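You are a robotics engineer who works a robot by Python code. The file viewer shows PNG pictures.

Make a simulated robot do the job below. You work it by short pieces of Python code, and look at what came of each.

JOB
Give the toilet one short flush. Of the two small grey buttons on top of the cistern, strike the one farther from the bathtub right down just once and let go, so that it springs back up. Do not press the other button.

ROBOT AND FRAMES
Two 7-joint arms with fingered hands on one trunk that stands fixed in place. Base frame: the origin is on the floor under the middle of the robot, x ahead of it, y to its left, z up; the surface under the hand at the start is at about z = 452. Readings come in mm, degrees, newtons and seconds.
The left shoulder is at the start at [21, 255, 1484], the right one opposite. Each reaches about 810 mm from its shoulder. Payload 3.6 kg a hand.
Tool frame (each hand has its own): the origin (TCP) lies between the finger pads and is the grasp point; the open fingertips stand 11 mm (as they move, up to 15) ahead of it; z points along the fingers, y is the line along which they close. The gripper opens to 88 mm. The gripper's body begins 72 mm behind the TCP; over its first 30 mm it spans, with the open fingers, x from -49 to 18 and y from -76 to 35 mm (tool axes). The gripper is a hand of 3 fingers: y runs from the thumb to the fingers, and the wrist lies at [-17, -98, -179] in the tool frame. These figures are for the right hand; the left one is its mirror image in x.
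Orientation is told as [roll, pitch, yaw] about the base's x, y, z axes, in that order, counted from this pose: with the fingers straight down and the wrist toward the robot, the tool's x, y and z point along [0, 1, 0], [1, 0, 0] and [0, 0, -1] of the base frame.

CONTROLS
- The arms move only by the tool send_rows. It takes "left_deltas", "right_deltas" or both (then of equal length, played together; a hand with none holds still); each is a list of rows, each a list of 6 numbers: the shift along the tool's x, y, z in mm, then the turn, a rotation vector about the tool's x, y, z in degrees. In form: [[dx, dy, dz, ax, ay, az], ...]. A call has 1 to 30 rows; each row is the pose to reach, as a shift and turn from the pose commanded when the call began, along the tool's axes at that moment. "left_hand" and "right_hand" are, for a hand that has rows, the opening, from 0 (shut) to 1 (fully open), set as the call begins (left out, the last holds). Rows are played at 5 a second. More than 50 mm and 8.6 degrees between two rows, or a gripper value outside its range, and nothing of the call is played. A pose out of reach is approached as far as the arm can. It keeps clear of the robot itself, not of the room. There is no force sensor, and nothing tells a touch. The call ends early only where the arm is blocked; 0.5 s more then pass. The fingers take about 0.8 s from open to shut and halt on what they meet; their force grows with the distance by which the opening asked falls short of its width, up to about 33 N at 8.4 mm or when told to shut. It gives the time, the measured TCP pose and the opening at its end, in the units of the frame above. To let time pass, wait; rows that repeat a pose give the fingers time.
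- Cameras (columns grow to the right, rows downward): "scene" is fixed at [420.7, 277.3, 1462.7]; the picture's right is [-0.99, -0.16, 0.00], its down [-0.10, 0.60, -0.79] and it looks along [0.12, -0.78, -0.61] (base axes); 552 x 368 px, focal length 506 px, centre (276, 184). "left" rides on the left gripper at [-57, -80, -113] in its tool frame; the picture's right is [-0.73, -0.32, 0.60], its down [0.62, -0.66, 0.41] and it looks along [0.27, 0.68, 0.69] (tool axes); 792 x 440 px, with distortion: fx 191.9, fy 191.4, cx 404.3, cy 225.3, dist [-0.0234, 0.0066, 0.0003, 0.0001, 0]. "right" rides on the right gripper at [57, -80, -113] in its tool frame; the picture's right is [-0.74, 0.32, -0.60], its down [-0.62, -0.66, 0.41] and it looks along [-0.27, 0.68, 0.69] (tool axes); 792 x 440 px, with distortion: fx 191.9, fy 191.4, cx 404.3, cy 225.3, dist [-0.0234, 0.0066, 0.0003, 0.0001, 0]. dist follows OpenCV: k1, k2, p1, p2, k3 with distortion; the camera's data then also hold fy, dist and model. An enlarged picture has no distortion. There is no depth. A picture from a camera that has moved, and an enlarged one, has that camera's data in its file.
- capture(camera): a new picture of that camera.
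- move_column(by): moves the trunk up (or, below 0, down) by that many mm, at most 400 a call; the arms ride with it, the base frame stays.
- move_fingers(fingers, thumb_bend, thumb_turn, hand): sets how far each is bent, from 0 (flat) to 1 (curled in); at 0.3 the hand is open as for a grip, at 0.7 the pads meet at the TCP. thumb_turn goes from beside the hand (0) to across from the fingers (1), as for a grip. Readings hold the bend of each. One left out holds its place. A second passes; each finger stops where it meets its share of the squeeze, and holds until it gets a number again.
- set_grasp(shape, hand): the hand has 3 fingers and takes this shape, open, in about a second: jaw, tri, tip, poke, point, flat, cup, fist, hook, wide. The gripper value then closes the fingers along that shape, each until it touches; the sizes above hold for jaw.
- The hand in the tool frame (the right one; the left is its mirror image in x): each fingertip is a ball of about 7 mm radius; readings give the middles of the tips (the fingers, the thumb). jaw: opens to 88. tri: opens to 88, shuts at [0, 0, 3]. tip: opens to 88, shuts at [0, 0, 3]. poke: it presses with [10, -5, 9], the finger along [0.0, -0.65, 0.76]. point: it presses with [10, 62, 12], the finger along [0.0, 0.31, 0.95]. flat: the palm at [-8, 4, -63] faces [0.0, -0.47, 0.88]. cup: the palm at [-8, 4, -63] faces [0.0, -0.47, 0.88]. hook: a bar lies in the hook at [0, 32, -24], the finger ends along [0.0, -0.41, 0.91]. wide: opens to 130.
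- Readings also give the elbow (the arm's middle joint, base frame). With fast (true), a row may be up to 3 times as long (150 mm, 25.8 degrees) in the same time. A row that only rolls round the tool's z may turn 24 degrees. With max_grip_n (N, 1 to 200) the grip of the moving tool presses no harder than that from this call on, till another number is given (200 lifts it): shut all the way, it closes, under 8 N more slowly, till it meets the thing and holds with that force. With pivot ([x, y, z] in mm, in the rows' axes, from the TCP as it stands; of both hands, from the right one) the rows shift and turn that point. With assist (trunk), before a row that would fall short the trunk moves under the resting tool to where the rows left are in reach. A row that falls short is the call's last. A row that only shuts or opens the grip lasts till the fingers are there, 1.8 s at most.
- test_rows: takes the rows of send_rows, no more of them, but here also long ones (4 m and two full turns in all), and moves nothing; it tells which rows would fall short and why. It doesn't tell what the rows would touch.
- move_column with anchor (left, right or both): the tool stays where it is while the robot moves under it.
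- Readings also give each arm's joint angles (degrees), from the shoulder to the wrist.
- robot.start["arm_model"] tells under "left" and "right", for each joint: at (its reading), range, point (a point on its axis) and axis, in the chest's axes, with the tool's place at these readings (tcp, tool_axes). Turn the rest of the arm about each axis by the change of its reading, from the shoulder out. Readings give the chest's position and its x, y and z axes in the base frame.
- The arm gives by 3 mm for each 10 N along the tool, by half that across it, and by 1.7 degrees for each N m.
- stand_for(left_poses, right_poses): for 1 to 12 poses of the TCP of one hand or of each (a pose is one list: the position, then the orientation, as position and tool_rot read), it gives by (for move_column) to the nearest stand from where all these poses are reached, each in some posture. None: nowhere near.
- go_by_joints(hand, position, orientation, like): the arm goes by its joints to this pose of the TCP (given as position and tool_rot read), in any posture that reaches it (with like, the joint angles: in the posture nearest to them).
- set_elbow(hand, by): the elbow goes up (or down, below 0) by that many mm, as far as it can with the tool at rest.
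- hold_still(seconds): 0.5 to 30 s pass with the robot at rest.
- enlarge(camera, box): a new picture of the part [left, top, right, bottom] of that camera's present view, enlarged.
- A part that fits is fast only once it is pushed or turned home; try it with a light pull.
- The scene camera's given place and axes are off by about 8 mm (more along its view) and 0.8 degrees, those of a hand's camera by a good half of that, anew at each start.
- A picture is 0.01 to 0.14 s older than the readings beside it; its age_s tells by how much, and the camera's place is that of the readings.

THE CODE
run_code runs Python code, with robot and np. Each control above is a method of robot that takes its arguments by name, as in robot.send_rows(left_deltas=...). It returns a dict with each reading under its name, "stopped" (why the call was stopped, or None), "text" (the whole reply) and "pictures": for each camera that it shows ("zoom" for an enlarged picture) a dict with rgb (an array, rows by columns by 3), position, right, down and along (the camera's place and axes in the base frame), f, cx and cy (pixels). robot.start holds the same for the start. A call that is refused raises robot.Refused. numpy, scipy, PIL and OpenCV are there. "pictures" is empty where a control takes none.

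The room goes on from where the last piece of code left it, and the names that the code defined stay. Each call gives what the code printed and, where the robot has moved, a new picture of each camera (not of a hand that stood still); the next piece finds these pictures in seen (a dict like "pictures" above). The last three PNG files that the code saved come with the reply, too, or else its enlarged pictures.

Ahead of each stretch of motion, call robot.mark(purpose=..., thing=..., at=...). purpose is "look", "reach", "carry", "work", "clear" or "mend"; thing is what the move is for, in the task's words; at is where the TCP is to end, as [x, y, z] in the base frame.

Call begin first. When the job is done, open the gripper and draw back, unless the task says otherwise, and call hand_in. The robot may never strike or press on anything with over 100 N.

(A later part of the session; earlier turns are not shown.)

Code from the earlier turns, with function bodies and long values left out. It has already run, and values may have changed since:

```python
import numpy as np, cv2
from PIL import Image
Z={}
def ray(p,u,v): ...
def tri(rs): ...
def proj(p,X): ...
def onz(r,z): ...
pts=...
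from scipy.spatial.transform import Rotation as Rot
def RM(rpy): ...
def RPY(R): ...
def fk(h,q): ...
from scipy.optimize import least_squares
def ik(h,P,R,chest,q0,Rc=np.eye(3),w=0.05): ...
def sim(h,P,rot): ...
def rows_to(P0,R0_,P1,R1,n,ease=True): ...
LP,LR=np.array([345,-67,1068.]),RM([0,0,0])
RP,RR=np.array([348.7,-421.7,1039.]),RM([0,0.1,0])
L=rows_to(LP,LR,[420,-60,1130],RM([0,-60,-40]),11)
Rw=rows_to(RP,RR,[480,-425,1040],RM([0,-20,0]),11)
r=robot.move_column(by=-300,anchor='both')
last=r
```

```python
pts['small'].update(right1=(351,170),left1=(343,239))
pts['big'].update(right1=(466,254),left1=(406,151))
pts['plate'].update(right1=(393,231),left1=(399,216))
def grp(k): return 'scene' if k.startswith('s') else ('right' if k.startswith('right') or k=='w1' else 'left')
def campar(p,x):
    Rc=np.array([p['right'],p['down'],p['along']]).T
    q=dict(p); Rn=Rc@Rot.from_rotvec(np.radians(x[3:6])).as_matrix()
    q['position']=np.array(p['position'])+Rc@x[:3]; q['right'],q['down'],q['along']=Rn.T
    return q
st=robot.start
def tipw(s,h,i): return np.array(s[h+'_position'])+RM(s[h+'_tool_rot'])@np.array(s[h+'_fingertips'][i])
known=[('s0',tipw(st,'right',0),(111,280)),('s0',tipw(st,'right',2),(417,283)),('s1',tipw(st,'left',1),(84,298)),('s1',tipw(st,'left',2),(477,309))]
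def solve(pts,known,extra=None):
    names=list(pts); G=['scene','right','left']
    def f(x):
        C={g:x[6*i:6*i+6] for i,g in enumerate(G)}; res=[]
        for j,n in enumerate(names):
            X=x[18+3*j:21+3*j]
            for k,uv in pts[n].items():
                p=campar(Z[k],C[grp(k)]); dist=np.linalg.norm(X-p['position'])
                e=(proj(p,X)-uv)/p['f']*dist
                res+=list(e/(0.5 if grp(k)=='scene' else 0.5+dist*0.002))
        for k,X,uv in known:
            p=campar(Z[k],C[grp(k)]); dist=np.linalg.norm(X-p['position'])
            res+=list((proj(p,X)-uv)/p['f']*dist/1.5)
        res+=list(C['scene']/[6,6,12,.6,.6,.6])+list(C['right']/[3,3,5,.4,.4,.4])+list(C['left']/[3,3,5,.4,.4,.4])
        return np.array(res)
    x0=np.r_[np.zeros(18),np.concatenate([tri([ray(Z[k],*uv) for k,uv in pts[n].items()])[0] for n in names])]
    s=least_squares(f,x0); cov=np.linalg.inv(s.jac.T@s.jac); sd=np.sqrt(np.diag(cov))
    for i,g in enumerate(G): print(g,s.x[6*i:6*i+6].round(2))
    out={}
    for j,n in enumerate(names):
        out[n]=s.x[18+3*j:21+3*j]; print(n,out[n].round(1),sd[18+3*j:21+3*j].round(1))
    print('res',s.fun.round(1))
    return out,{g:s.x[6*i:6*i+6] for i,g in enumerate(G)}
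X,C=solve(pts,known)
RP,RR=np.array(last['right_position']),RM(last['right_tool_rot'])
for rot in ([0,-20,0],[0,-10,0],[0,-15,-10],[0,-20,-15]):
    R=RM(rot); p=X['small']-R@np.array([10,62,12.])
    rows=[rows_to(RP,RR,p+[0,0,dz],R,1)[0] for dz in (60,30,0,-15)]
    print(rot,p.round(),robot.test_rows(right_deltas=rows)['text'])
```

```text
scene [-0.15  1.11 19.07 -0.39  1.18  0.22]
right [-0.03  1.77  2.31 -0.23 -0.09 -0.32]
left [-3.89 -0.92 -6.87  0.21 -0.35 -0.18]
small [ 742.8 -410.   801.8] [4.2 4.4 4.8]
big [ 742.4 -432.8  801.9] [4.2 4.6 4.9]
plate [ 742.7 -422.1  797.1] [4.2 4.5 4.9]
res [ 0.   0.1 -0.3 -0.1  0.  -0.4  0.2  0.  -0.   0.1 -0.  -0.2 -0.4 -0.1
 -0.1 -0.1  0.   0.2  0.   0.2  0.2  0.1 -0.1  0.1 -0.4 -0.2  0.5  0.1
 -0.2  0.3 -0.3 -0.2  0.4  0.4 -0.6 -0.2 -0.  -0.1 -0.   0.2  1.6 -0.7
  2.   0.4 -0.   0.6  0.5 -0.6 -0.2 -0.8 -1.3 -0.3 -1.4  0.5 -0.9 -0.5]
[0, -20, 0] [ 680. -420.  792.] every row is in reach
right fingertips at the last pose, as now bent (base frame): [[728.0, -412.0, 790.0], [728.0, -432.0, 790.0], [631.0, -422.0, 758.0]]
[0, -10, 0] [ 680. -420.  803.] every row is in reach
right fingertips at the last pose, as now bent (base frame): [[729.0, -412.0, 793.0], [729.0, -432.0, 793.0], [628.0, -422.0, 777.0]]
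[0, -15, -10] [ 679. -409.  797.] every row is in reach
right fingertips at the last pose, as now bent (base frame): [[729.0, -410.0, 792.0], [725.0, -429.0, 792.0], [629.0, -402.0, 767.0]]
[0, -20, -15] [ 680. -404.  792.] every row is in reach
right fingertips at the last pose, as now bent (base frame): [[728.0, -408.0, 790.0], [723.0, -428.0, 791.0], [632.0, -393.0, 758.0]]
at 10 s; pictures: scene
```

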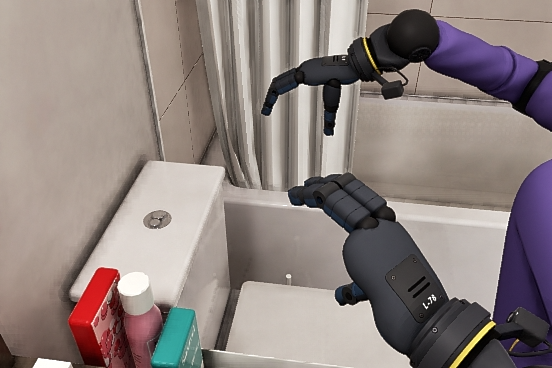

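```python
r=robot.set_grasp(shape='point',hand='right'); print(r['text']); last=r
RP,RR=np.array(last['right_position']),RM(last['right_tool_rot'])
for rot in ([0,0,0],[0,-5,0],[0,-10,0]):
    R=RM(rot); p=X['small']-R@np.array([10,62,12.])
    rows=[rows_to(RP,RR,p+[0,0,dz],R,1)[0] for dz in (60,30,0,-15)]
    print(rot,p.round(),robot.test_rows(right_deltas=rows)['text'])
for i,(c,b) in enumerate([('scene',[240,40,390,140]),('right',[330,130,560,330])]):
    z=robot.enlarge(camera=c,box=b)['pictures']['zoom']; Z[c+'_pt']=z
    Image.fromarray(z['rgb']).save(f'z_{c}.png')
```

```text
time_s: 11.6
left_position: [417.7, -59.3, 1131.7]
left_tool_rot: [-0.3, -59.8, -39.9]
left_width: 87.7
left_shape: jaw
left_bend: [0.3, 0.3, 0.97]
left_fingertips: [[-10.2, 50.4, 3.2], [10.1, 50.6, 2.7], [0.4, -50.7, 0.8]]
left_joint angles: [65.7, 15.8, -61.7, 141.2, -5.2, -73.4, 55.5]
left_elbow: [341.6, 314.6, 977.2]
right_position: [479.6, -424.0, 1041.6]
right_tool_rot: [0.1, -20.3, 0.2]
right_width: 82.5
right_shape: point
right_bend: [0.59, 0.92, 0.58]
right_fingertips: [[10.3, 16.5, 6.6], [-10.0, 17.0, 6.8], [20.7, 24.2, -20.1]]
right_joint angles: [-2.7, 73.7, 31.8, 129.3, 59.6, -65.9, 32.6]
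right_elbow: [86.6, -559.2, 1054.6]
trunk travel left (down, up): [-274.0, 484.0]
chest position: [61.4, -1.9, 1133.2]
chest axes: [[0.9882, 0.0002, -0.1531], [0.0, 1.0, 0.0011], [0.1531, -0.0011, 0.9882]]
[0, 0, 0] [ 681. -420.  814.] every row is in reach
right fingertips at the last pose, as now bent (base frame): [[696.0, -412.0, 791.0], [696.0, -432.0, 791.0], [703.0, -402.0, 818.0]]
[0, -5, 0] [ 680. -420.  808.] every row is in reach
right fingertips at the last pose, as now bent (base frame): [[696.0, -412.0, 787.0], [696.0, -432.0, 787.0], [701.0, -402.0, 815.0]]
[0, -10, 0] [ 680. -420.  803.] every row is in reach
right fingertips at the last pose, as now bent (base frame): [[696.0, -412.0, 783.0], [696.0, -432.0, 783.0], [698.0, -402.0, 811.0]]
at 12 s; pictures: scene, right, z_scene.png, z_right.png
```

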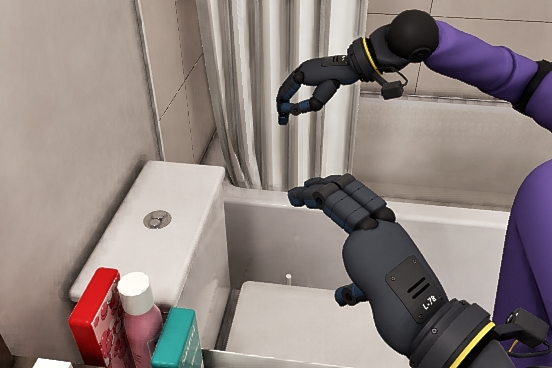

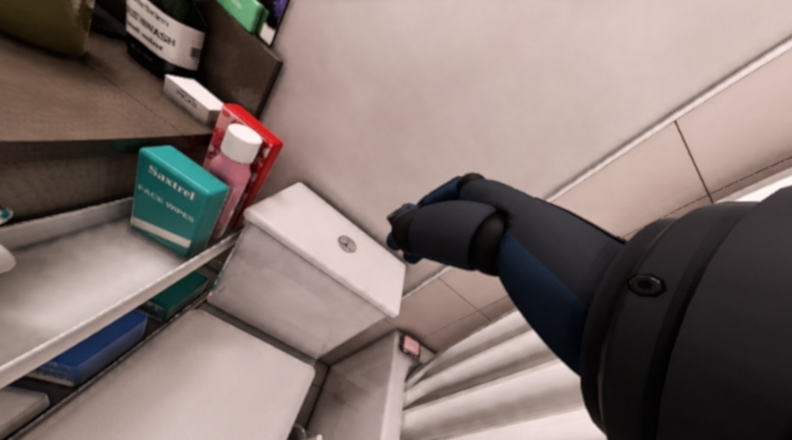

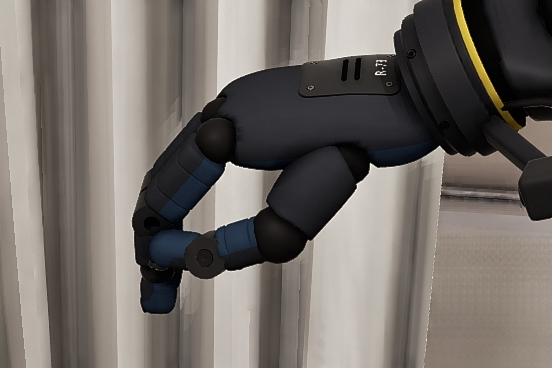

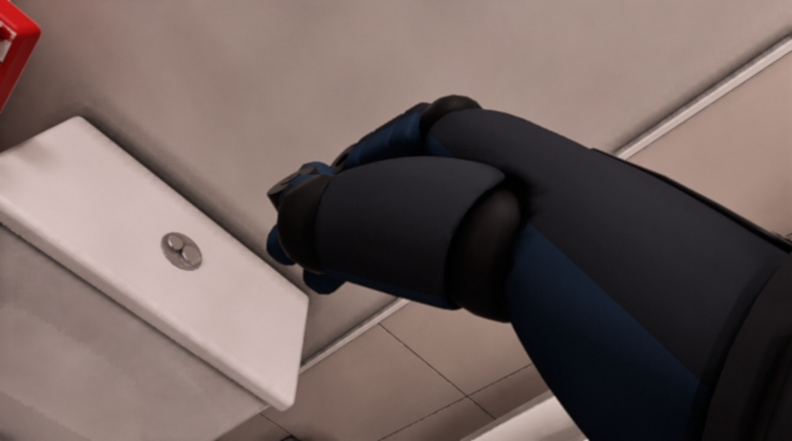

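```python
TIP=np.array(last['right_fingertips'][1]); print(TIP)
Rc=np.array(last['chest axes']).T; ch=np.array(last['chest position'])
for rot in ([25,-20,0],[25,-20,-10],[25,-15,-10],[22,-20,-20],[25,-25,-10]):
    R=RM(rot); p=X['small']+[0,2,7]-R@TIP
    rows=[rows_to(RP,RR,p+[0,0,dz],R,1)[0] for dz in (35,0,-15)]+[rows_to(RP,RR,p+[12,0,-20],R,1)[0]]
    print(rot,p.round(),robot.test_rows(right_deltas=rows)['text'])
    q=np.array(last['right_joint angles'])
    for s in np.linspace(0,1,10):
        q,e,pp=ik('right',RP+(p-RP)*s,RM(np.array([0,-20,0])*(1-s)+np.array(rot)*s),ch,q,Rc)
    print('   q',q.round(),round(e,1),'elbow',pp[3].round(),'wrist',pp[5].round(),'finger dir',(R@[0,-.4,.92]).round(2),'cam',(p+R@[57,-80,-113]).round())
```

```text
[-10.   17.    6.8]
[25, -20, 0] [ 723. -402.  813.] every row is in reach
right fingertips at the last pose, as now bent (base frame): [[751.0, -392.0, 796.0], [753.0, -410.0, 788.0], [747.0, -394.0, 825.0]]
   q [-66. 147.   9.  67. 101.  26.  59.] 52.9 elbow [ 342. -420. 1173.] wrist [ 542. -464.  969.] finger dir [-0.09  0.39 -0.92] cam [ 605. -398.  904.]
[25, -20, -10] [ 725. -399.  813.] every row is in reach
right fingertips at the last pose, as now bent (base frame): [[754.0, -392.0, 796.0], [753.0, -410.0, 788.0], [750.0, -394.0, 825.0]]
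   q [-66. 143.  23.  73. -18. -14. 172.] 58.3 elbow [ 333. -434. 1173.] wrist [ 545. -417.  976.] finger dir [-0.02  0.4  -0.92] cam [ 609. -374.  904.]
[25, -15, -10] [ 725. -399.  814.] every row is in reach
right fingertips at the last pose, as now bent (base frame): [[754.0, -392.0, 796.0], [753.0, -410.0, 788.0], [753.0, -394.0, 826.0]]
   q [-66. 144.  23.  70. -15.  -9. 172.] 54.5 elbow [ 336. -430. 1174.] wrist [ 554. -420.  984.] finger dir [-0.1   0.41 -0.91] cam [ 617. -376.  916.]
[22, -20, -20] [ 727. -395.  812.] every row is in reach
right fingertips at the last pose, as now bent (base frame): [[757.0, -392.0, 795.0], [753.0, -410.0, 788.0], [754.0, -392.0, 824.0]]
   q [-66. 147.  19.  73.  -7. -20. 172.] 40.6 elbow [ 344. -416. 1175.] wrist [ 546. -403.  968.] finger dir [ 0.04  0.35 -0.94] cam [ 619. -345.  904.]
[25, -25, -10] [ 724. -398.  811.] every row is in reach
right fingertips at the last pose, as now bent (base frame): [[753.0, -392.0, 796.0], [753.0, -410.0, 788.0], [747.0, -393.0, 825.0]]
   q [-66. 142.  23.  76. -20. -20. 172.] 63.0 elbow [ 331. -436. 1172.] wrist [ 536. -413.  969.] finger dir [ 0.06  0.38 -0.92] cam [ 601. -373.  892.]
at 12 s; pictures: scene
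```

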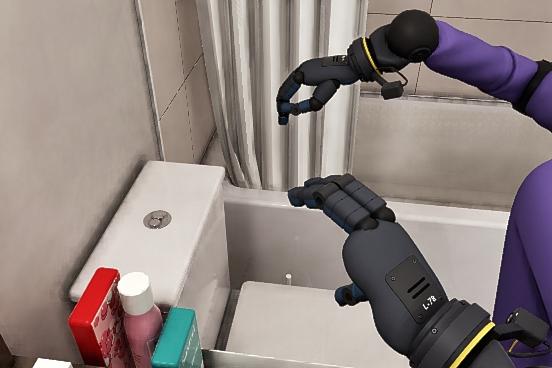

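```python
ROT=[25,-20,-10]; RT=RM(ROT)
hover=X['small']+[0,2,7+35]-RT@TIP
rows=rows_to(RP,RR,hover,RT,12)
t=robot.test_rows(right_deltas=rows+[rows_to(RP,RR,hover+[0,0,-dz],RT,1)[0] for dz in (20,40,55)]); print(t['text'])
if 'every row is in reach' in t['text']:
    robot.mark(purpose='reach',thing='small grey flush button farther from the bathtub',at=[float(v) for v in hover])
    r=robot.send_rows(right_deltas=rows); print(r['text']); last=r
    print(hover)
```

```text
every row is in reach
right fingertips at the last pose, as now bent (base frame): [[742.0, -392.0, 796.0], [741.0, -410.0, 788.0], [738.0, -393.0, 825.0]]
time_s: 14.8
left_position: [417.7, -59.2, 1131.6]
left_tool_rot: [-0.3, -59.8, -39.9]
left_width: 87.7
left_shape: jaw
left_bend: [0.3, 0.3, 0.97]
left_fingertips: [[-10.2, 50.4, 3.2], [10.1, 50.6, 2.7], [0.4, -50.7, 0.8]]
left_joint angles: [66.1, 15.5, -61.6, 141.4, -5.0, -73.9, 55.3]
left_elbow: [345.3, 310.9, 975.5]
right_position: [724.4, -400.9, 847.1]
right_tool_rot: [24.7, -19.9, -9.8]
right_width: 82.5
right_shape: point
right_bend: [0.63, 0.93, 0.6]
right_fingertips: [[10.0, 13.3, 6.3], [-10.9, 13.2, 5.6], [20.3, 20.9, -19.0]]
right_joint angles: [51.7, 35.6, -21.0, 58.0, 63.9, -37.1, -0.5]
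right_elbow: [275.7, -429.7, 959.0]
right joints allow a turn about the tool's z of: [100.0, -30.0]
trunk travel left (down, up): [-274.0, 484.0]
chest position: [62.6, -1.7, 1132.0]
chest axes: [[0.9878, 0.0001, -0.1555], [0.0, 1.0, 0.0009], [0.1555, -0.0009, 0.9878]]
[ 724.59749658 -398.52683455  847.75580482]
at 15 s; pictures: scene, right
```

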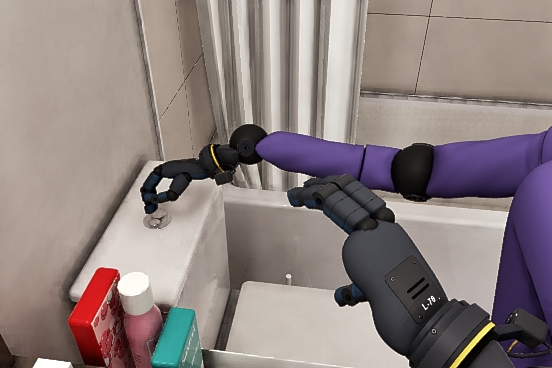

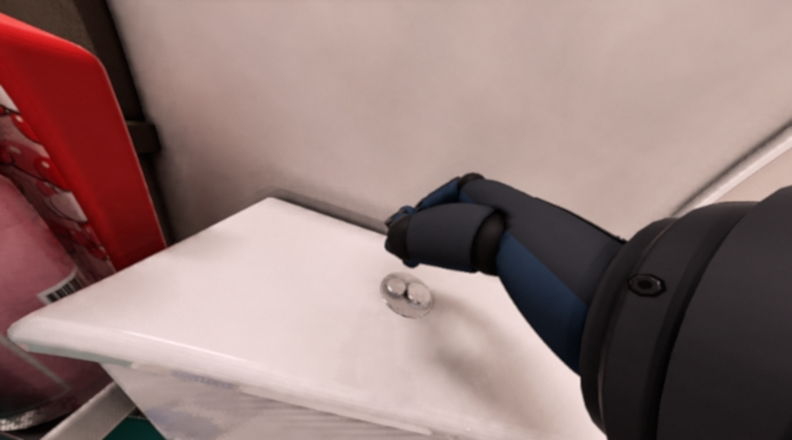

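```python
state2=last
for c,b in [('scene',[116,175,200,231]),('right',[350,235,470,325]),('left',[520,285,610,340])]:
    z=robot.enlarge(camera=c,box=b)['pictures']['zoom']; Z[c+'2']=z
    Image.fromarray(z['rgb']).save(f'z_{c}.png')
    p=campar(z,C[c])
    print(c,[ (n,proj(p,X[n]).round()) for n in X],[proj(p,tipw(last,'right',i)).round() for i in range(3)])
print(tipw(last,'right',1))
```

```text
scene [('small', array([256., 309.])), ('big', array([283., 257.])), ('plate', array([272., 293.]))] [array([223., 224.]), array([252., 200.]), array([217., 144.])]
right [('small', array([341., 250.])), ('big', array([450., 284.])), ('plate', array([391., 284.]))] [array([328.,  38.]), array([421., 110.]), array([391., -99.])]
left [('small', array([347., 325.])), ('big', array([379., 280.])), ('plate', array([375., 314.]))] [array([220., 231.]), array([268., 215.]), array([165., 155.])]
[ 738.57763076 -411.02357519  842.52637874]
at 15 s; pictures: z_scene.png, z_right.png, z_left.png
```

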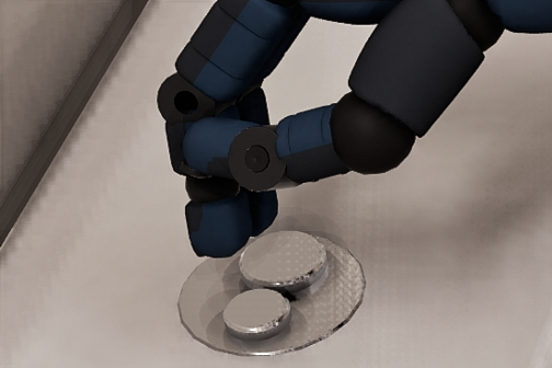

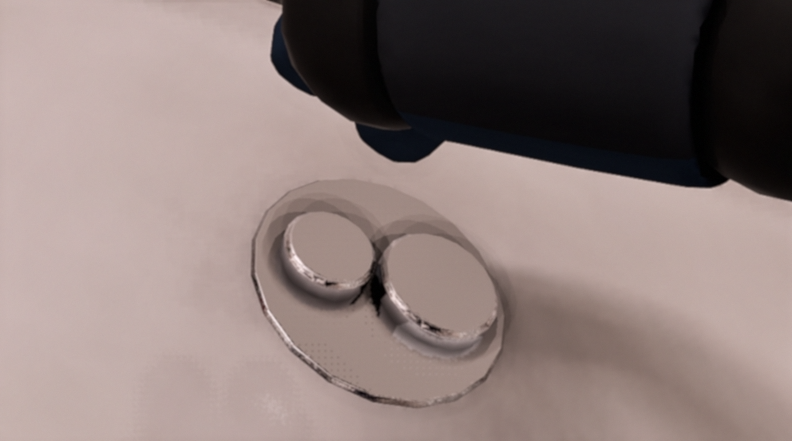

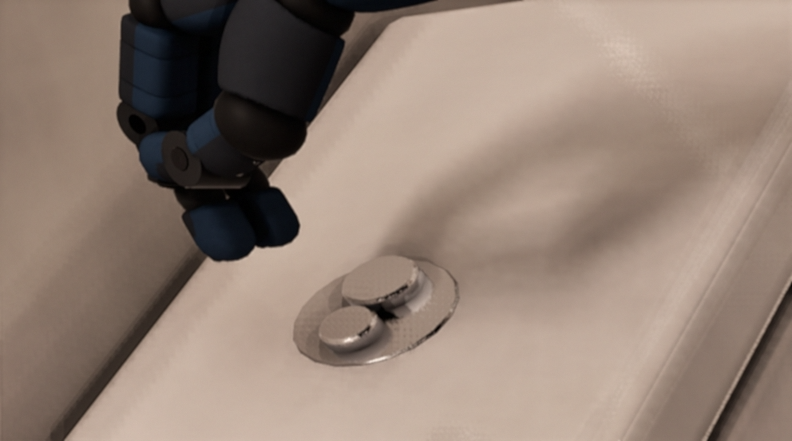

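```python
robot.mark(purpose='mend',thing='pressing finger for the small grey flush button',at=[float(v) for v in last['right_position']])
r=robot.move_fingers(fingers=0.58,thumb_bend=0.8,thumb_turn=0.3,hand='right'); print(r['text']); last=r
state3=last
for c,b in [('scene',[116,175,200,231]),('right',[350,235,470,325]),('left',[520,285,610,340])]:
    z=robot.enlarge(camera=c,box=b)['pictures']['zoom']; Z[c+'3']=z
    Image.fromarray(z['rgb']).save(f'z_{c}.png')
    p=campar(z,C[c])
    print(c,[ (n,proj(p,X[n]).round()) for n in X],[proj(p,tipw(last,'right',i)).round() for i in range(3)])
print(tipw(last,'right',1))
```

```text
time_s: 15.8
left_position: [417.9, -59.1, 1131.5]
left_tool_rot: [-0.3, -59.8, -39.9]
left_width: 87.7
left_shape: jaw
left_bend: [0.3, 0.3, 0.97]
left_fingertips: [[-10.2, 50.4, 3.2], [10.1, 50.6, 2.7], [0.4, -50.7, 0.8]]
left_joint angles: [66.1, 15.5, -61.6, 141.4, -5.0, -73.9, 55.3]
left_elbow: [342.6, 316.1, 975.9]
right_position: [724.7, -400.8, 846.8]
right_tool_rot: [24.7, -19.9, -9.9]
right_width: 40.2
right_shape: fingers
right_bend: [0.57, 0.85, 0.24]
right_fingertips: [[9.6, 21.2, 2.6], [-9.8, 21.6, 2.9], [55.8, 12.8, -26.1]]
right_joint angles: [51.7, 35.5, -21.0, 57.9, 63.7, -37.0, -0.4]
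right_elbow: [275.4, -426.2, 956.6]
trunk travel left (down, up): [-274.0, 484.0]
chest position: [62.6, -1.7, 1132.0]
chest axes: [[0.9878, 0.0001, -0.1555], [0.0, 1.0, 0.0009], [0.1555, -0.0009, 0.9878]]
scene [('small', array([256., 309.])), ('big', array([283., 257.])), ('plate', array([272., 293.]))] [array([202., 200.]), array([227., 180.]), array([201., 173.])]
right [('small', array([341., 250.])), ('big', array([450., 284.])), ('plate', array([391., 283.]))] [array([358.,  -3.]), array([440.,  64.]), array([ 205., -263.])]
left [('small', array([348., 325.])), ('big', array([380., 280.])), ('plate', array([375., 314.]))] [array([198., 211.]), array([240., 198.]), array([100., 167.])]
[ 745.64195339 -412.26278543  847.82427448]
at 16 s; pictures: scene, right, z_scene.png, z_right.png, z_left.png
```

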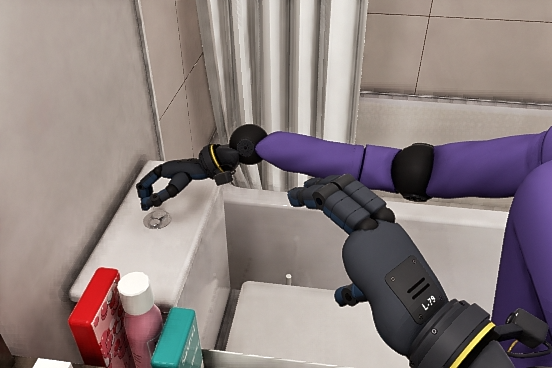

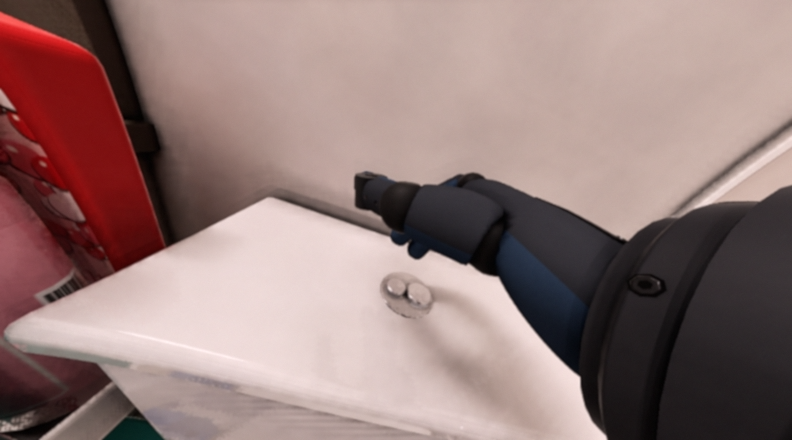

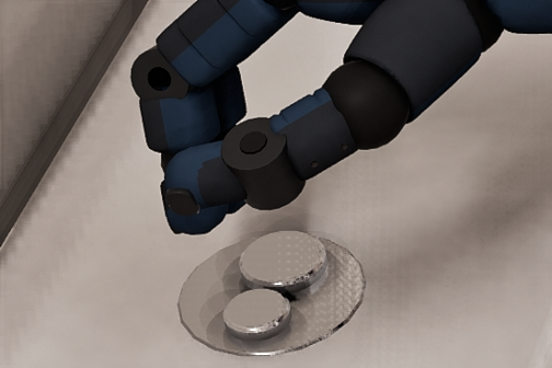

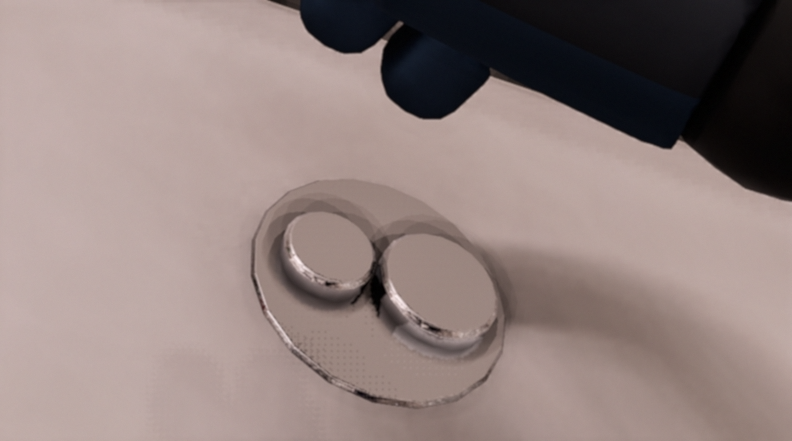

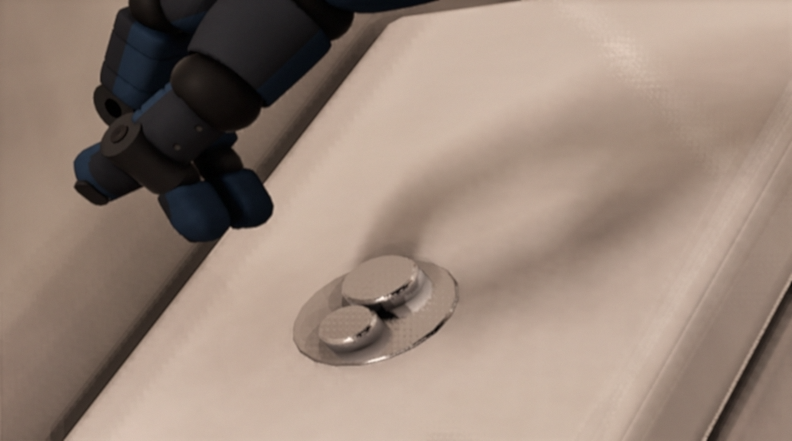

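```python
for c in ('right3','left3','scene3'):
    print(c,Z[c]['f'])
pts['small'].update(right3=(329,249),left3=(347,324))
pts['big'].update(right3=(440,286),left3=(380,279))
pts['plate'].update(right3=(381,293),left3=(376,311))
known2=known+[('right3',tipw(state3,'right',1),(434,66)),('left3',tipw(state3,'right',1),(247,204)),('left3',tipw(state3,'right',0),(201,216)),
 ('scene2',tipw(state2,'right',0),(220,229)),('left2',tipw(state2,'right',1),(273,221)),('left2',tipw(state2,'right',0),(227,236)),('right2',tipw(state2,'right',1),(407,110))]
X2,C2=solve(pts,known2)
# direct: ray intersection of fingertip and button with the corrected cameras
tb=tri([ray(campar(Z[k],C2[grp(k)]),*pts['small'][k]) for k in ('right3','left3','scene')]);print(tb)
tf=tri([ray(campar(Z[k],C2[grp(k)]),*uv) for k,uv in (('right3',(434,66)),('left3',(247,204)))]);print(tf,tipw(state3,'right',1))
for c in ('right','left','scene'):
    k=c+'3';p=campar(Z[k],C2[c]);im=Z[k]['rgb'].copy()
    for n,rad in (('small',9.5),('big',12.2),('plate',27)):
        for a in np.linspace(0,2*np.pi,40):
            uv=proj(p,X2[n]+rad*np.array([np.cos(a),np.sin(a),0]));cv2.circle(im,tuple(int(round(v)) for v in uv),1,(0,255,0),-1)
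    for i in (0,1):
        T=tipw(state3,'right',i);uv=proj(p,T);cv2.circle(im,tuple(int(round(v)) for v in uv),int(7*p['f']/((T-p['position'])@p['along'])),(255,0,0),1)
    Image.fromarray(im).save(f'z_{c}.png')
```

```text
right3 929.9
left3 1486.2
scene3 3322.1
scene [ 0.2   2.37 20.8  -0.26  1.2   0.28]
right [ 2.25  0.95  3.23 -0.08 -0.35 -0.3 ]
left [-4.39 -1.48 -6.49  0.3  -0.4  -0.17]
small [ 740.6 -408.1  805.6] [1.6 1.3 1.4]
big [ 740.2 -430.8  805.6] [1.7 1.5 1.5]
plate [ 740.5 -420.5  800.5] [1.6 1.4 1.5]
res [-0.1 -0.  -0.2 -0.3 -0.1 -0.4 -0.2 -0.  -0.  -0.   0.1  0.3  0.1  0.
 -0.1 -0.1 -0.2 -0.3 -0.1 -0.1 -0.3  0.2  0.1  0.   0.2  0.   0.   0.1
  0.5  0.2  0.1  0.2 -0.2 -0.2  0.2  0.5  0.2  0.2  0.2 -1.4  0.2  0.6
 -0.6 -0.1  0.2  0.4 -0.6 -0.   0.3 -0.  -0.3  0.7 -0.5 -0.2  0.4  0.1
 -0.2 -0.2 -0.1 -0.4 -0.6  0.1  0.6  1.   0.   0.4  1.7 -0.4  2.   0.5
  0.7  0.3  0.6 -0.2 -0.9 -0.8 -1.5 -0.5 -1.3  0.7 -1.  -0.4]
(array([ 740.51921078, -407.90706728,  805.81157875]), [array([ 0.1, -0. ,  0.1]), array([ 0.,  0., -0.]), array([-0.1, -0. , -0. ])])
(array([ 746.11748645, -412.57004569,  847.92196347]), [array([0.4, 0.1, 0.6]), array([-0.4, -0.1, -0.6])]) [ 745.64195339 -412.26278543  847.82427448]
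at 16 s; pictures: z_right.png, z_left.png, z_scene.png
```

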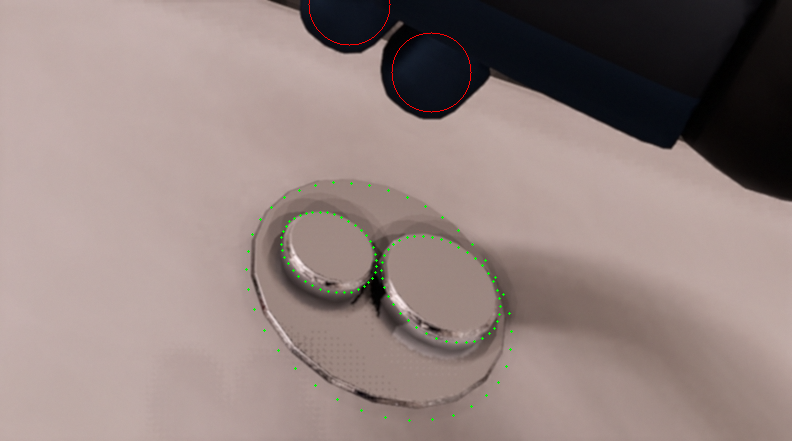

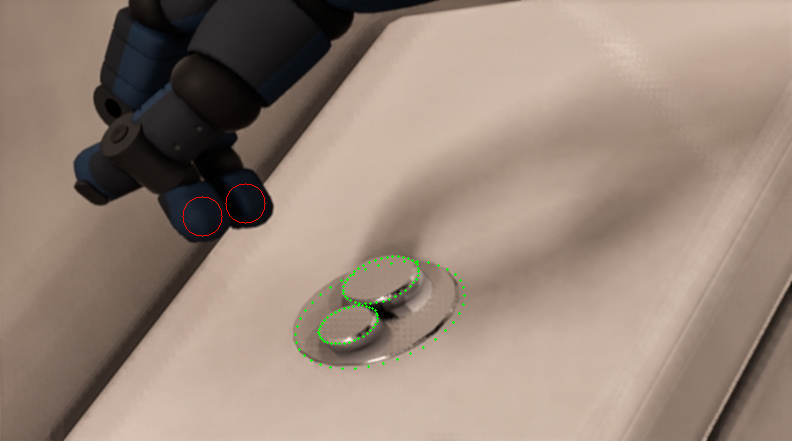

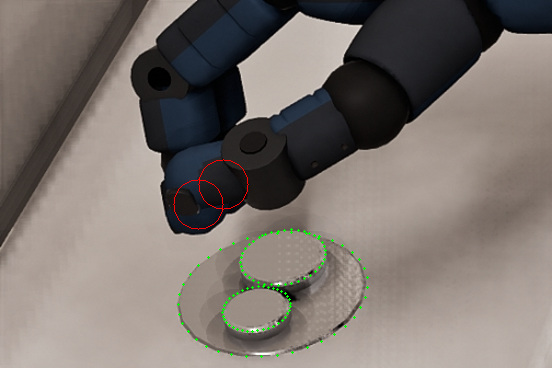

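```python
Rn=RM(last['right_tool_rot']); Pn=np.array(last['right_position'])
aim=X2['small']+[0,3.3,8.5]
d=aim+[0,0,6]-tipw(last,'right',1); print(d)
rows=[]
for sxy,sz in ((.4,.25),(.8,.6),(1,.88),(1,1)):
    rows.append([float(v) for v in Rn.T@(d*[sxy,sxy,sz])]+[0,0,0])
robot.mark(purpose='reach',thing='small grey flush button farther from the bathtub',at=[float(v) for v in Pn+d])
r=robot.send_rows(right_deltas=rows); print(r['text']); last=r; state4=r
def views(tag,st):
    for c,b in [('scene',[126,188,186,234]),('right',[365,220,465,290]),('left',[532,302,592,340])]:
        z=robot.enlarge(camera=c,box=b)['pictures']['zoom']; Z[c+tag]=z
        p=campar(z,C2[c]);im=z['rgb'].copy()
        for n,rad in (('small',9.3),('big',12.0)):
            for a in np.linspace(0,2*np.pi,24):
                uv=proj(p,X2[n]+rad*np.array([np.cos(a),np.sin(a),0]));cv2.circle(im,tuple(int(round(v)) for v in uv),1,(0,255,0),-1)
        T=tipw(st,'right',1);uv=proj(p,T);cv2.circle(im,tuple(int(round(v)) for v in uv),int(7*p['f']/((T-p['position'])@p['along'])),(255,0,0),1)
        Image.fromarray(im).save(f'z_{c}.png')
views('4',last); print(tipw(last,'right',1)-X2['small'])
```

```text
[ -5.006665     7.44653401 -27.77315535]
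time_s: 17.0
left_position: [417.8, -59.1, 1131.6]
left_tool_rot: [-0.3, -59.8, -39.9]
left_width: 87.7
left_shape: jaw
left_bend: [0.3, 0.3, 0.97]
left_fingertips: [[-10.2, 50.4, 3.2], [10.1, 50.6, 2.7], [0.4, -50.7, 0.8]]
left_joint angles: [66.1, 15.5, -61.6, 141.4, -5.0, -73.9, 55.3]
left_elbow: [345.6, 311.8, 977.7]
right_position: [718.5, -394.0, 818.6]
right_tool_rot: [24.7, -19.9, -10.0]
right_width: 41.0
right_shape: fingers
right_bend: [0.57, 0.91, 0.13]
right_fingertips: [[9.6, 21.2, 2.6], [-9.8, 21.6, 2.9], [56.5, 13.2, -27.3]]
right_joint angles: [49.0, 34.3, -20.9, 57.4, 64.1, -34.0, -2.0]
right_elbow: [270.6, -422.6, 942.7]
right joints allow a turn about the tool's z of: [100.0, 0.0]
trunk travel left (down, up): [-274.0, 484.0]
chest position: [62.6, -1.7, 1132.0]
chest axes: [[0.9878, 0.0001, -0.1555], [0.0, 1.0, 0.0009], [0.1555, -0.0008, 0.9878]]
[-1.21337322  2.61693286 14.07315535]
at 17 s; pictures: scene, right, z_scene.png, z_right.png, z_left.png
```

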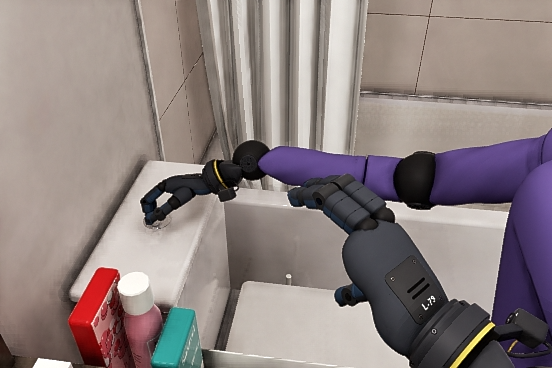

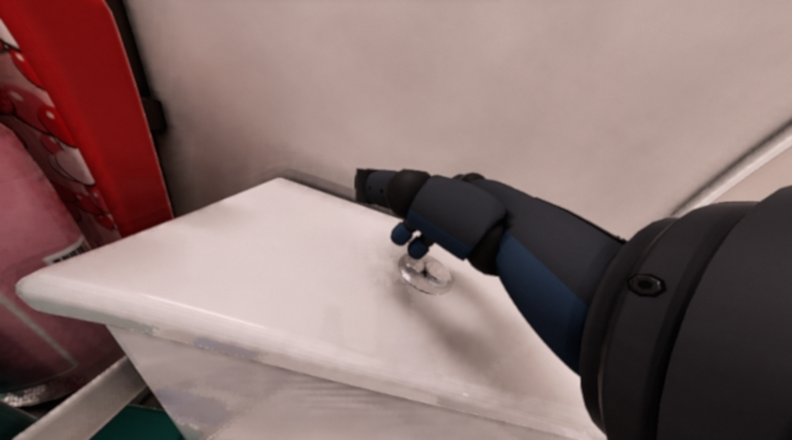

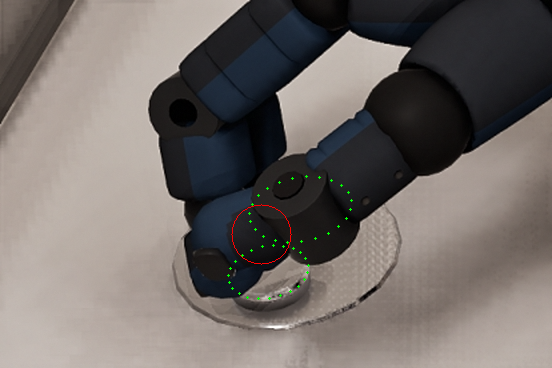

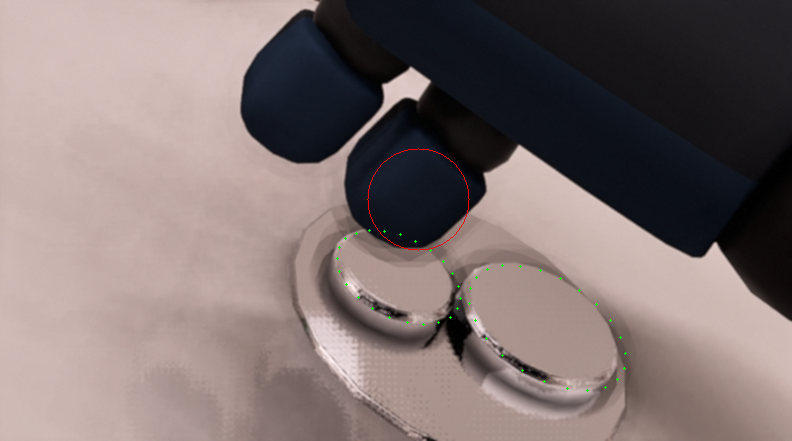

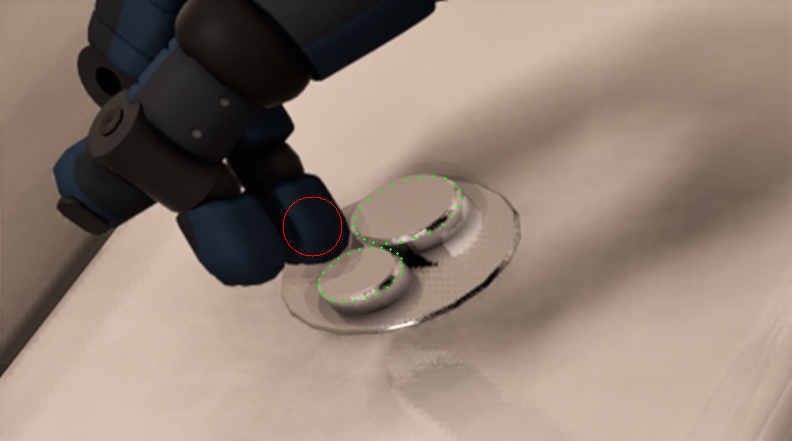

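```python
Rn=RM(last['right_tool_rot']); Pn=np.array(last['right_position'])
d=np.array([1.0,0.5,-15.0])
rows=[[float(v) for v in Rn.T@(d*[a,a,b])]+[0,0,0] for a,b in ((1,.5),(1,1))]
robot.mark(purpose='work',thing='small grey flush button farther from the bathtub',at=[float(v) for v in Pn+d])
r=robot.send_rows(right_deltas=rows); print(r['text']); last=r; state5=r
views('5',last); print(tipw(last,'right',1)-X2['small'],tipw(last,'right',0)-X2['small'], 'moved',np.array(last['right_position'])-Pn)
```

```text
time_s: 18.0
left_position: [417.3, -58.7, 1131.7]
left_tool_rot: [-0.3, -59.8, -39.9]
left_width: 87.7
left_shape: jaw
left_bend: [0.3, 0.3, 0.97]
left_fingertips: [[-10.2, 50.4, 3.2], [10.1, 50.6, 2.7], [0.4, -50.7, 0.8]]
left_joint angles: [66.0, 15.6, -61.6, 141.3, -5.0, -73.7, 55.4]
left_elbow: [346.4, 314.5, 975.3]
right_position: [719.8, -392.1, 808.5]
right_tool_rot: [24.7, -20.5, -10.0]
right_width: 40.7
right_shape: fingers
right_bend: [0.57, 0.91, 0.18]
right_fingertips: [[9.5, 21.4, 4.5], [-9.8, 20.7, 4.1], [55.4, 14.4, -26.4]]
right_joint angles: [49.1, 33.0, -20.7, 54.6, 66.2, -32.2, -5.8]
right_elbow: [271.7, -415.0, 944.7]
right joints allow a turn about the tool's z of: [0.0, 0.0]
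trunk travel left (down, up): [-274.0, 484.0]
chest position: [62.0, -0.3, 1132.1]
chest axes: [[0.988, 0.0, -0.1544], [0.0001, 1.0, 0.0004], [0.1544, -0.0005, 0.988]]
[-0.29228112  5.09292056  2.87341508] [ 0.77111319 22.87984204 10.33227672] moved [  1.3   1.9 -10.1]
at 18 s; pictures: scene, right, z_scene.png, z_right.png, z_left.png
```

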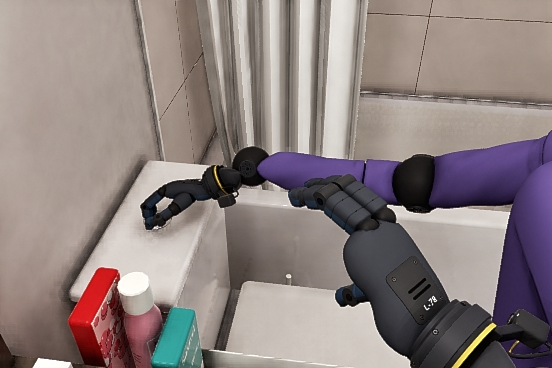

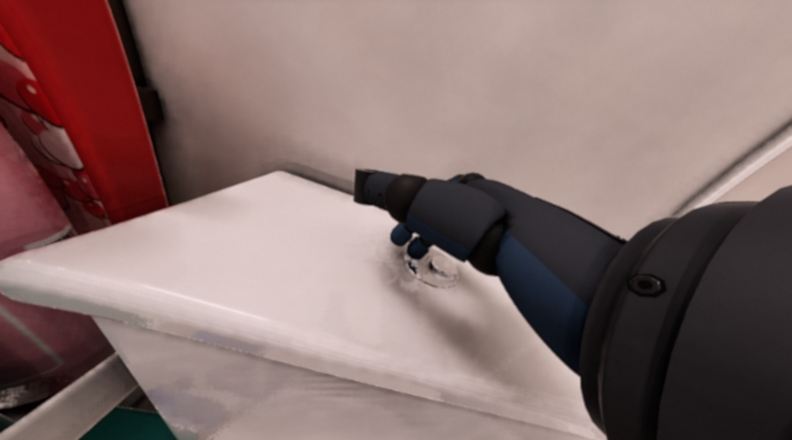

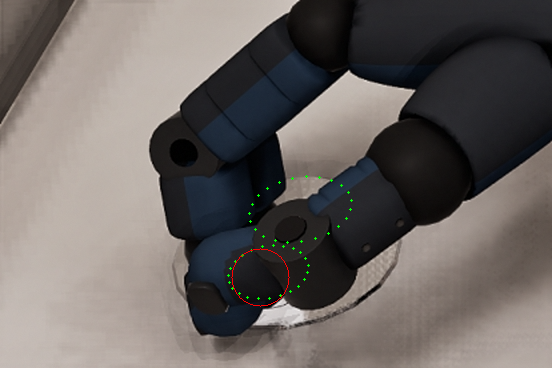

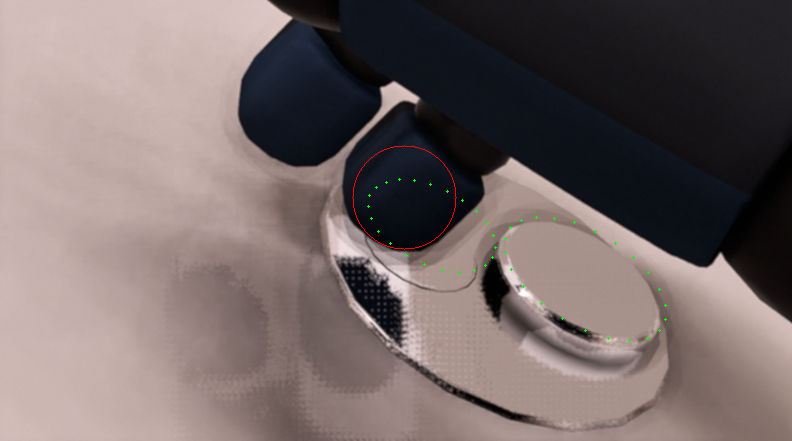

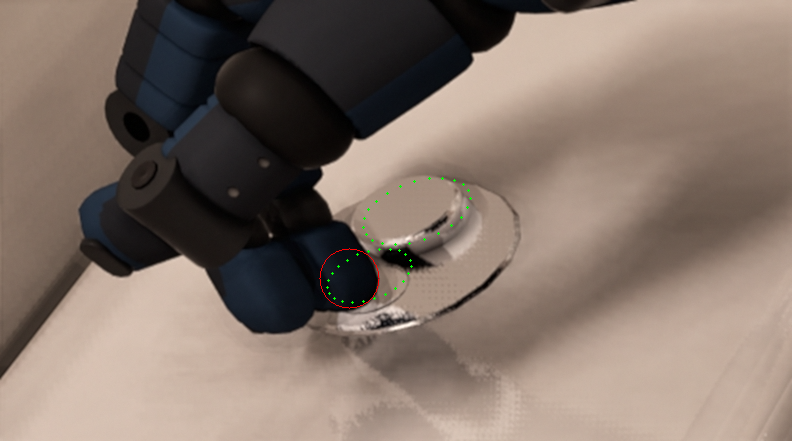

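```python
for c,b in [('right',[400,240,450,275]),('left',[552,314,576,332])]:
    z=robot.enlarge(camera=c,box=b)['pictures']['zoom']; Z[c+'5b']=z
    Image.fromarray(z['rgb']).save(f'z_{c}.png')
p=campar(Z['right5'],C2['right'])
for dz in (0,-3,-4,-5,-6):
    uv=np.array([proj(p,X2['small']+[9.3*np.cos(a),9.3*np.sin(a),dz]) for a in np.linspace(0,6.283,200)])
    print(dz,uv[:,1].max().round(1),uv[:,0].max().round(1))
uv=np.array([proj(p,X2['big']+[12*np.cos(a),12*np.sin(a),0]) for a in np.linspace(0,6.283,200)]);print('big',uv.min(0),uv.max(0))
```

```text
0 271.8 494.8
-3 288.5 486.2
-4 294.1 483.4
-5 299.5 480.6
-6 305.0 477.8
big [503.99339054 216.45974052] [665.66087764 340.19431069]
at 18 s; pictures: z_right.png, z_left.png
```

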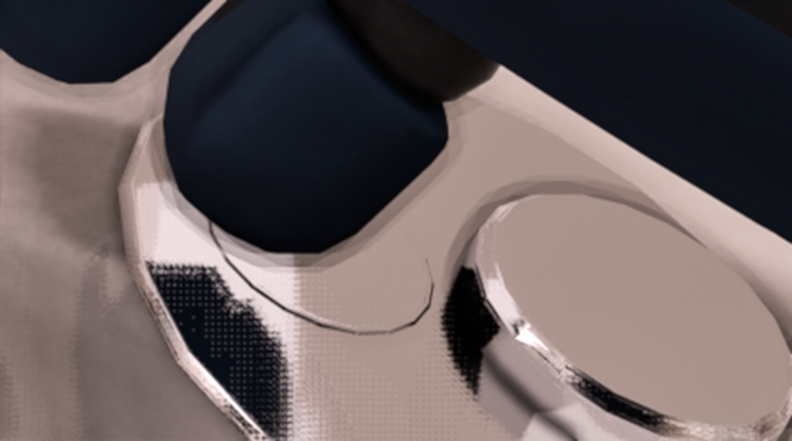

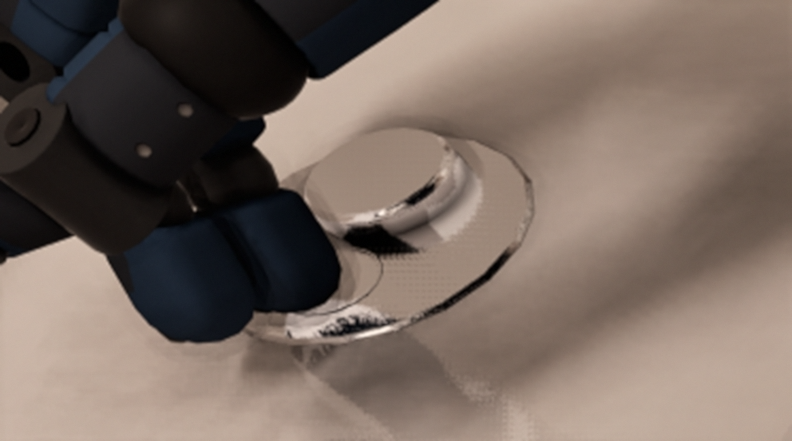

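```python
Rn=RM(state4['right_tool_rot']); Pc=np.array(state4['right_position'])+d
way=[[0,0,18],[0,0,45],[-15,0,75],[-45,-3,100],[-80,-6,118],[-110,-9,128],[-125,-10,132]]
rows=[[float(v) for v in Rn.T@np.array(w,float)]+[0,0,0] for w in way]
t=robot.test_rows(right_deltas=rows); print(t['text'])
robot.mark(purpose='clear',thing='small grey flush button farther from the bathtub',at=[float(v) for v in Pc+way[-1]])
r=robot.send_rows(right_deltas=rows); print(r['text']); last=r
r=robot.set_grasp(shape='jaw',hand='right'); print(r['text']); last=r
for c,b in [('scene',[126,199,186,239]),('left',[540,312,584,337])]:
    z=robot.enlarge(camera=c,box=b)['pictures']['zoom']; Z[c+'6']=z
    Image.fromarray(z['rgb']).save(f'z_{c}.png')
print(np.abs(Z['scene6']['rgb'].astype(int)-Z['scene']['rgb']).mean())
```

```text
every row is in reach
right fingertips at the last pose, as now bent (base frame): [[616.0, -395.0, 944.0], [615.0, -414.0, 936.0], [598.0, -364.0, 986.0]]
time_s: 19.9
left_position: [418.8, -59.3, 1130.2]
left_tool_rot: [-0.4, -59.8, -39.9]
left_width: 87.7
left_shape: jaw
left_bend: [0.3, 0.3, 0.97]
left_fingertips: [[-10.2, 50.4, 3.2], [10.1, 50.6, 2.7], [0.4, -50.7, 0.8]]
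left_joint angles: [66.1, 15.5, -61.5, 141.3, -4.8, -73.8, 55.3]
left_elbow: [346.4, 314.5, 975.3]
right_position: [593.6, -401.1, 936.8]
right_tool_rot: [25.1, -19.8, -10.3]
right_width: 39.7
right_shape: fingers
right_bend: [0.57, 0.92, 0.19]
right_fingertips: [[9.1, 21.9, 2.8], [-9.4, 22.2, 3.0], [54.1, 14.3, -26.8]]
right_joint angles: [26.2, 57.2, -6.6, 103.6, 57.1, -47.2, 31.4]
right_elbow: [158.5, -514.1, 973.7]
right joints allow a turn about the tool's z of: [150.0, -170.0]
trunk travel left (down, up): [-274.0, 484.0]
chest position: [62.1, -1.2, 1130.7]
chest axes: [[0.9878, 0.0003, -0.1555], [-0.0001, 1.0, 0.001], [0.1555, -0.001, 0.9878]]
time_s: 20.8
left_position: [418.4, -59.5, 1130.4]
left_tool_rot: [-0.3, -59.8, -39.9]
left_width: 87.7
left_shape: jaw
left_bend: [0.3, 0.3, 0.97]
left_fingertips: [[-10.2, 50.4, 3.2], [10.1, 50.6, 2.7], [0.4, -50.7, 0.8]]
left_joint angles: [66.2, 15.5, -61.5, 141.3, -4.9, -73.9, 55.3]
left_elbow: [345.5, 311.2, 973.7]
right_position: [592.6, -401.8, 937.0]
right_tool_rot: [25.1, -19.8, -10.3]
right_width: 81.5
right_shape: jaw
right_bend: [0.31, 0.36, 0.95]
right_fingertips: [[10.0, 51.1, 4.1], [-10.1, 51.1, 3.6], [3.7, -49.9, 1.8]]
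right_joint angles: [26.1, 57.2, -6.6, 103.6, 57.2, -47.1, 31.3]
right_elbow: [157.1, -514.6, 974.3]
trunk travel left (down, up): [-274.0, 484.0]
chest position: [62.0, -1.2, 1130.7]
chest axes: [[0.9878, 0.0001, -0.1554], [0.0, 1.0, 0.0011], [0.1554, -0.0011, 0.9878]]
2.812357238500315
at 21 s; pictures: scene, right, z_scene.png, z_left.png
```

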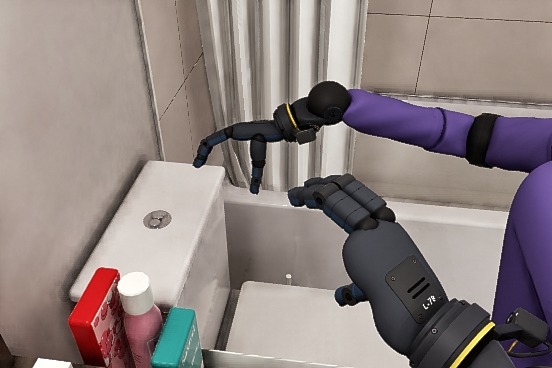

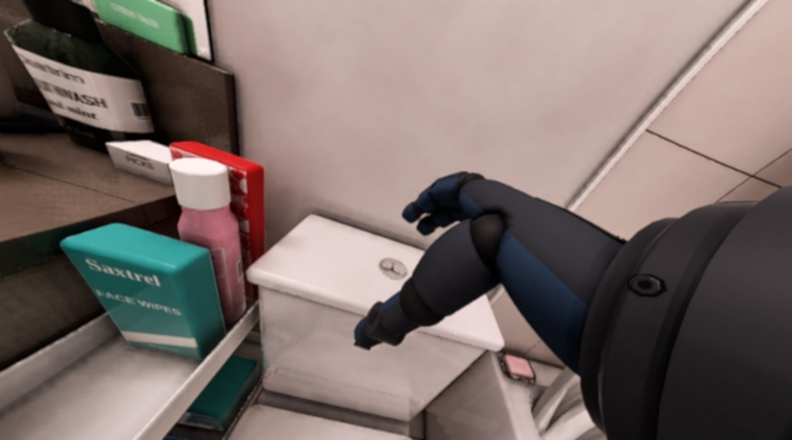

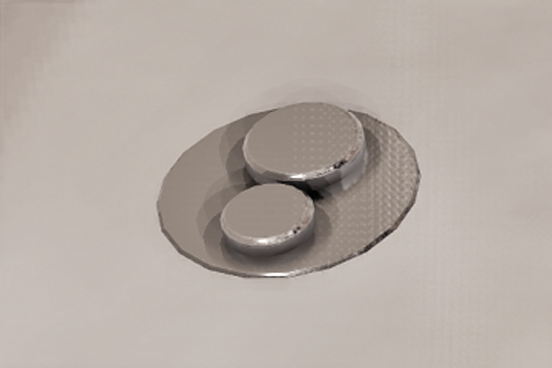

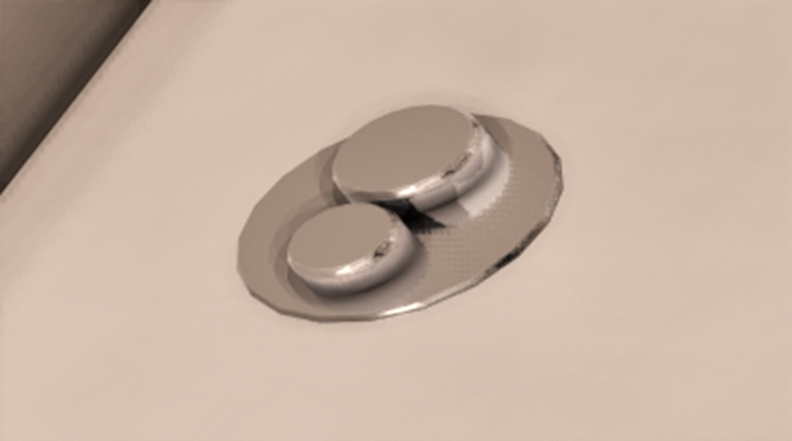

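Request:
hand_in()

```text
Handed in.
```

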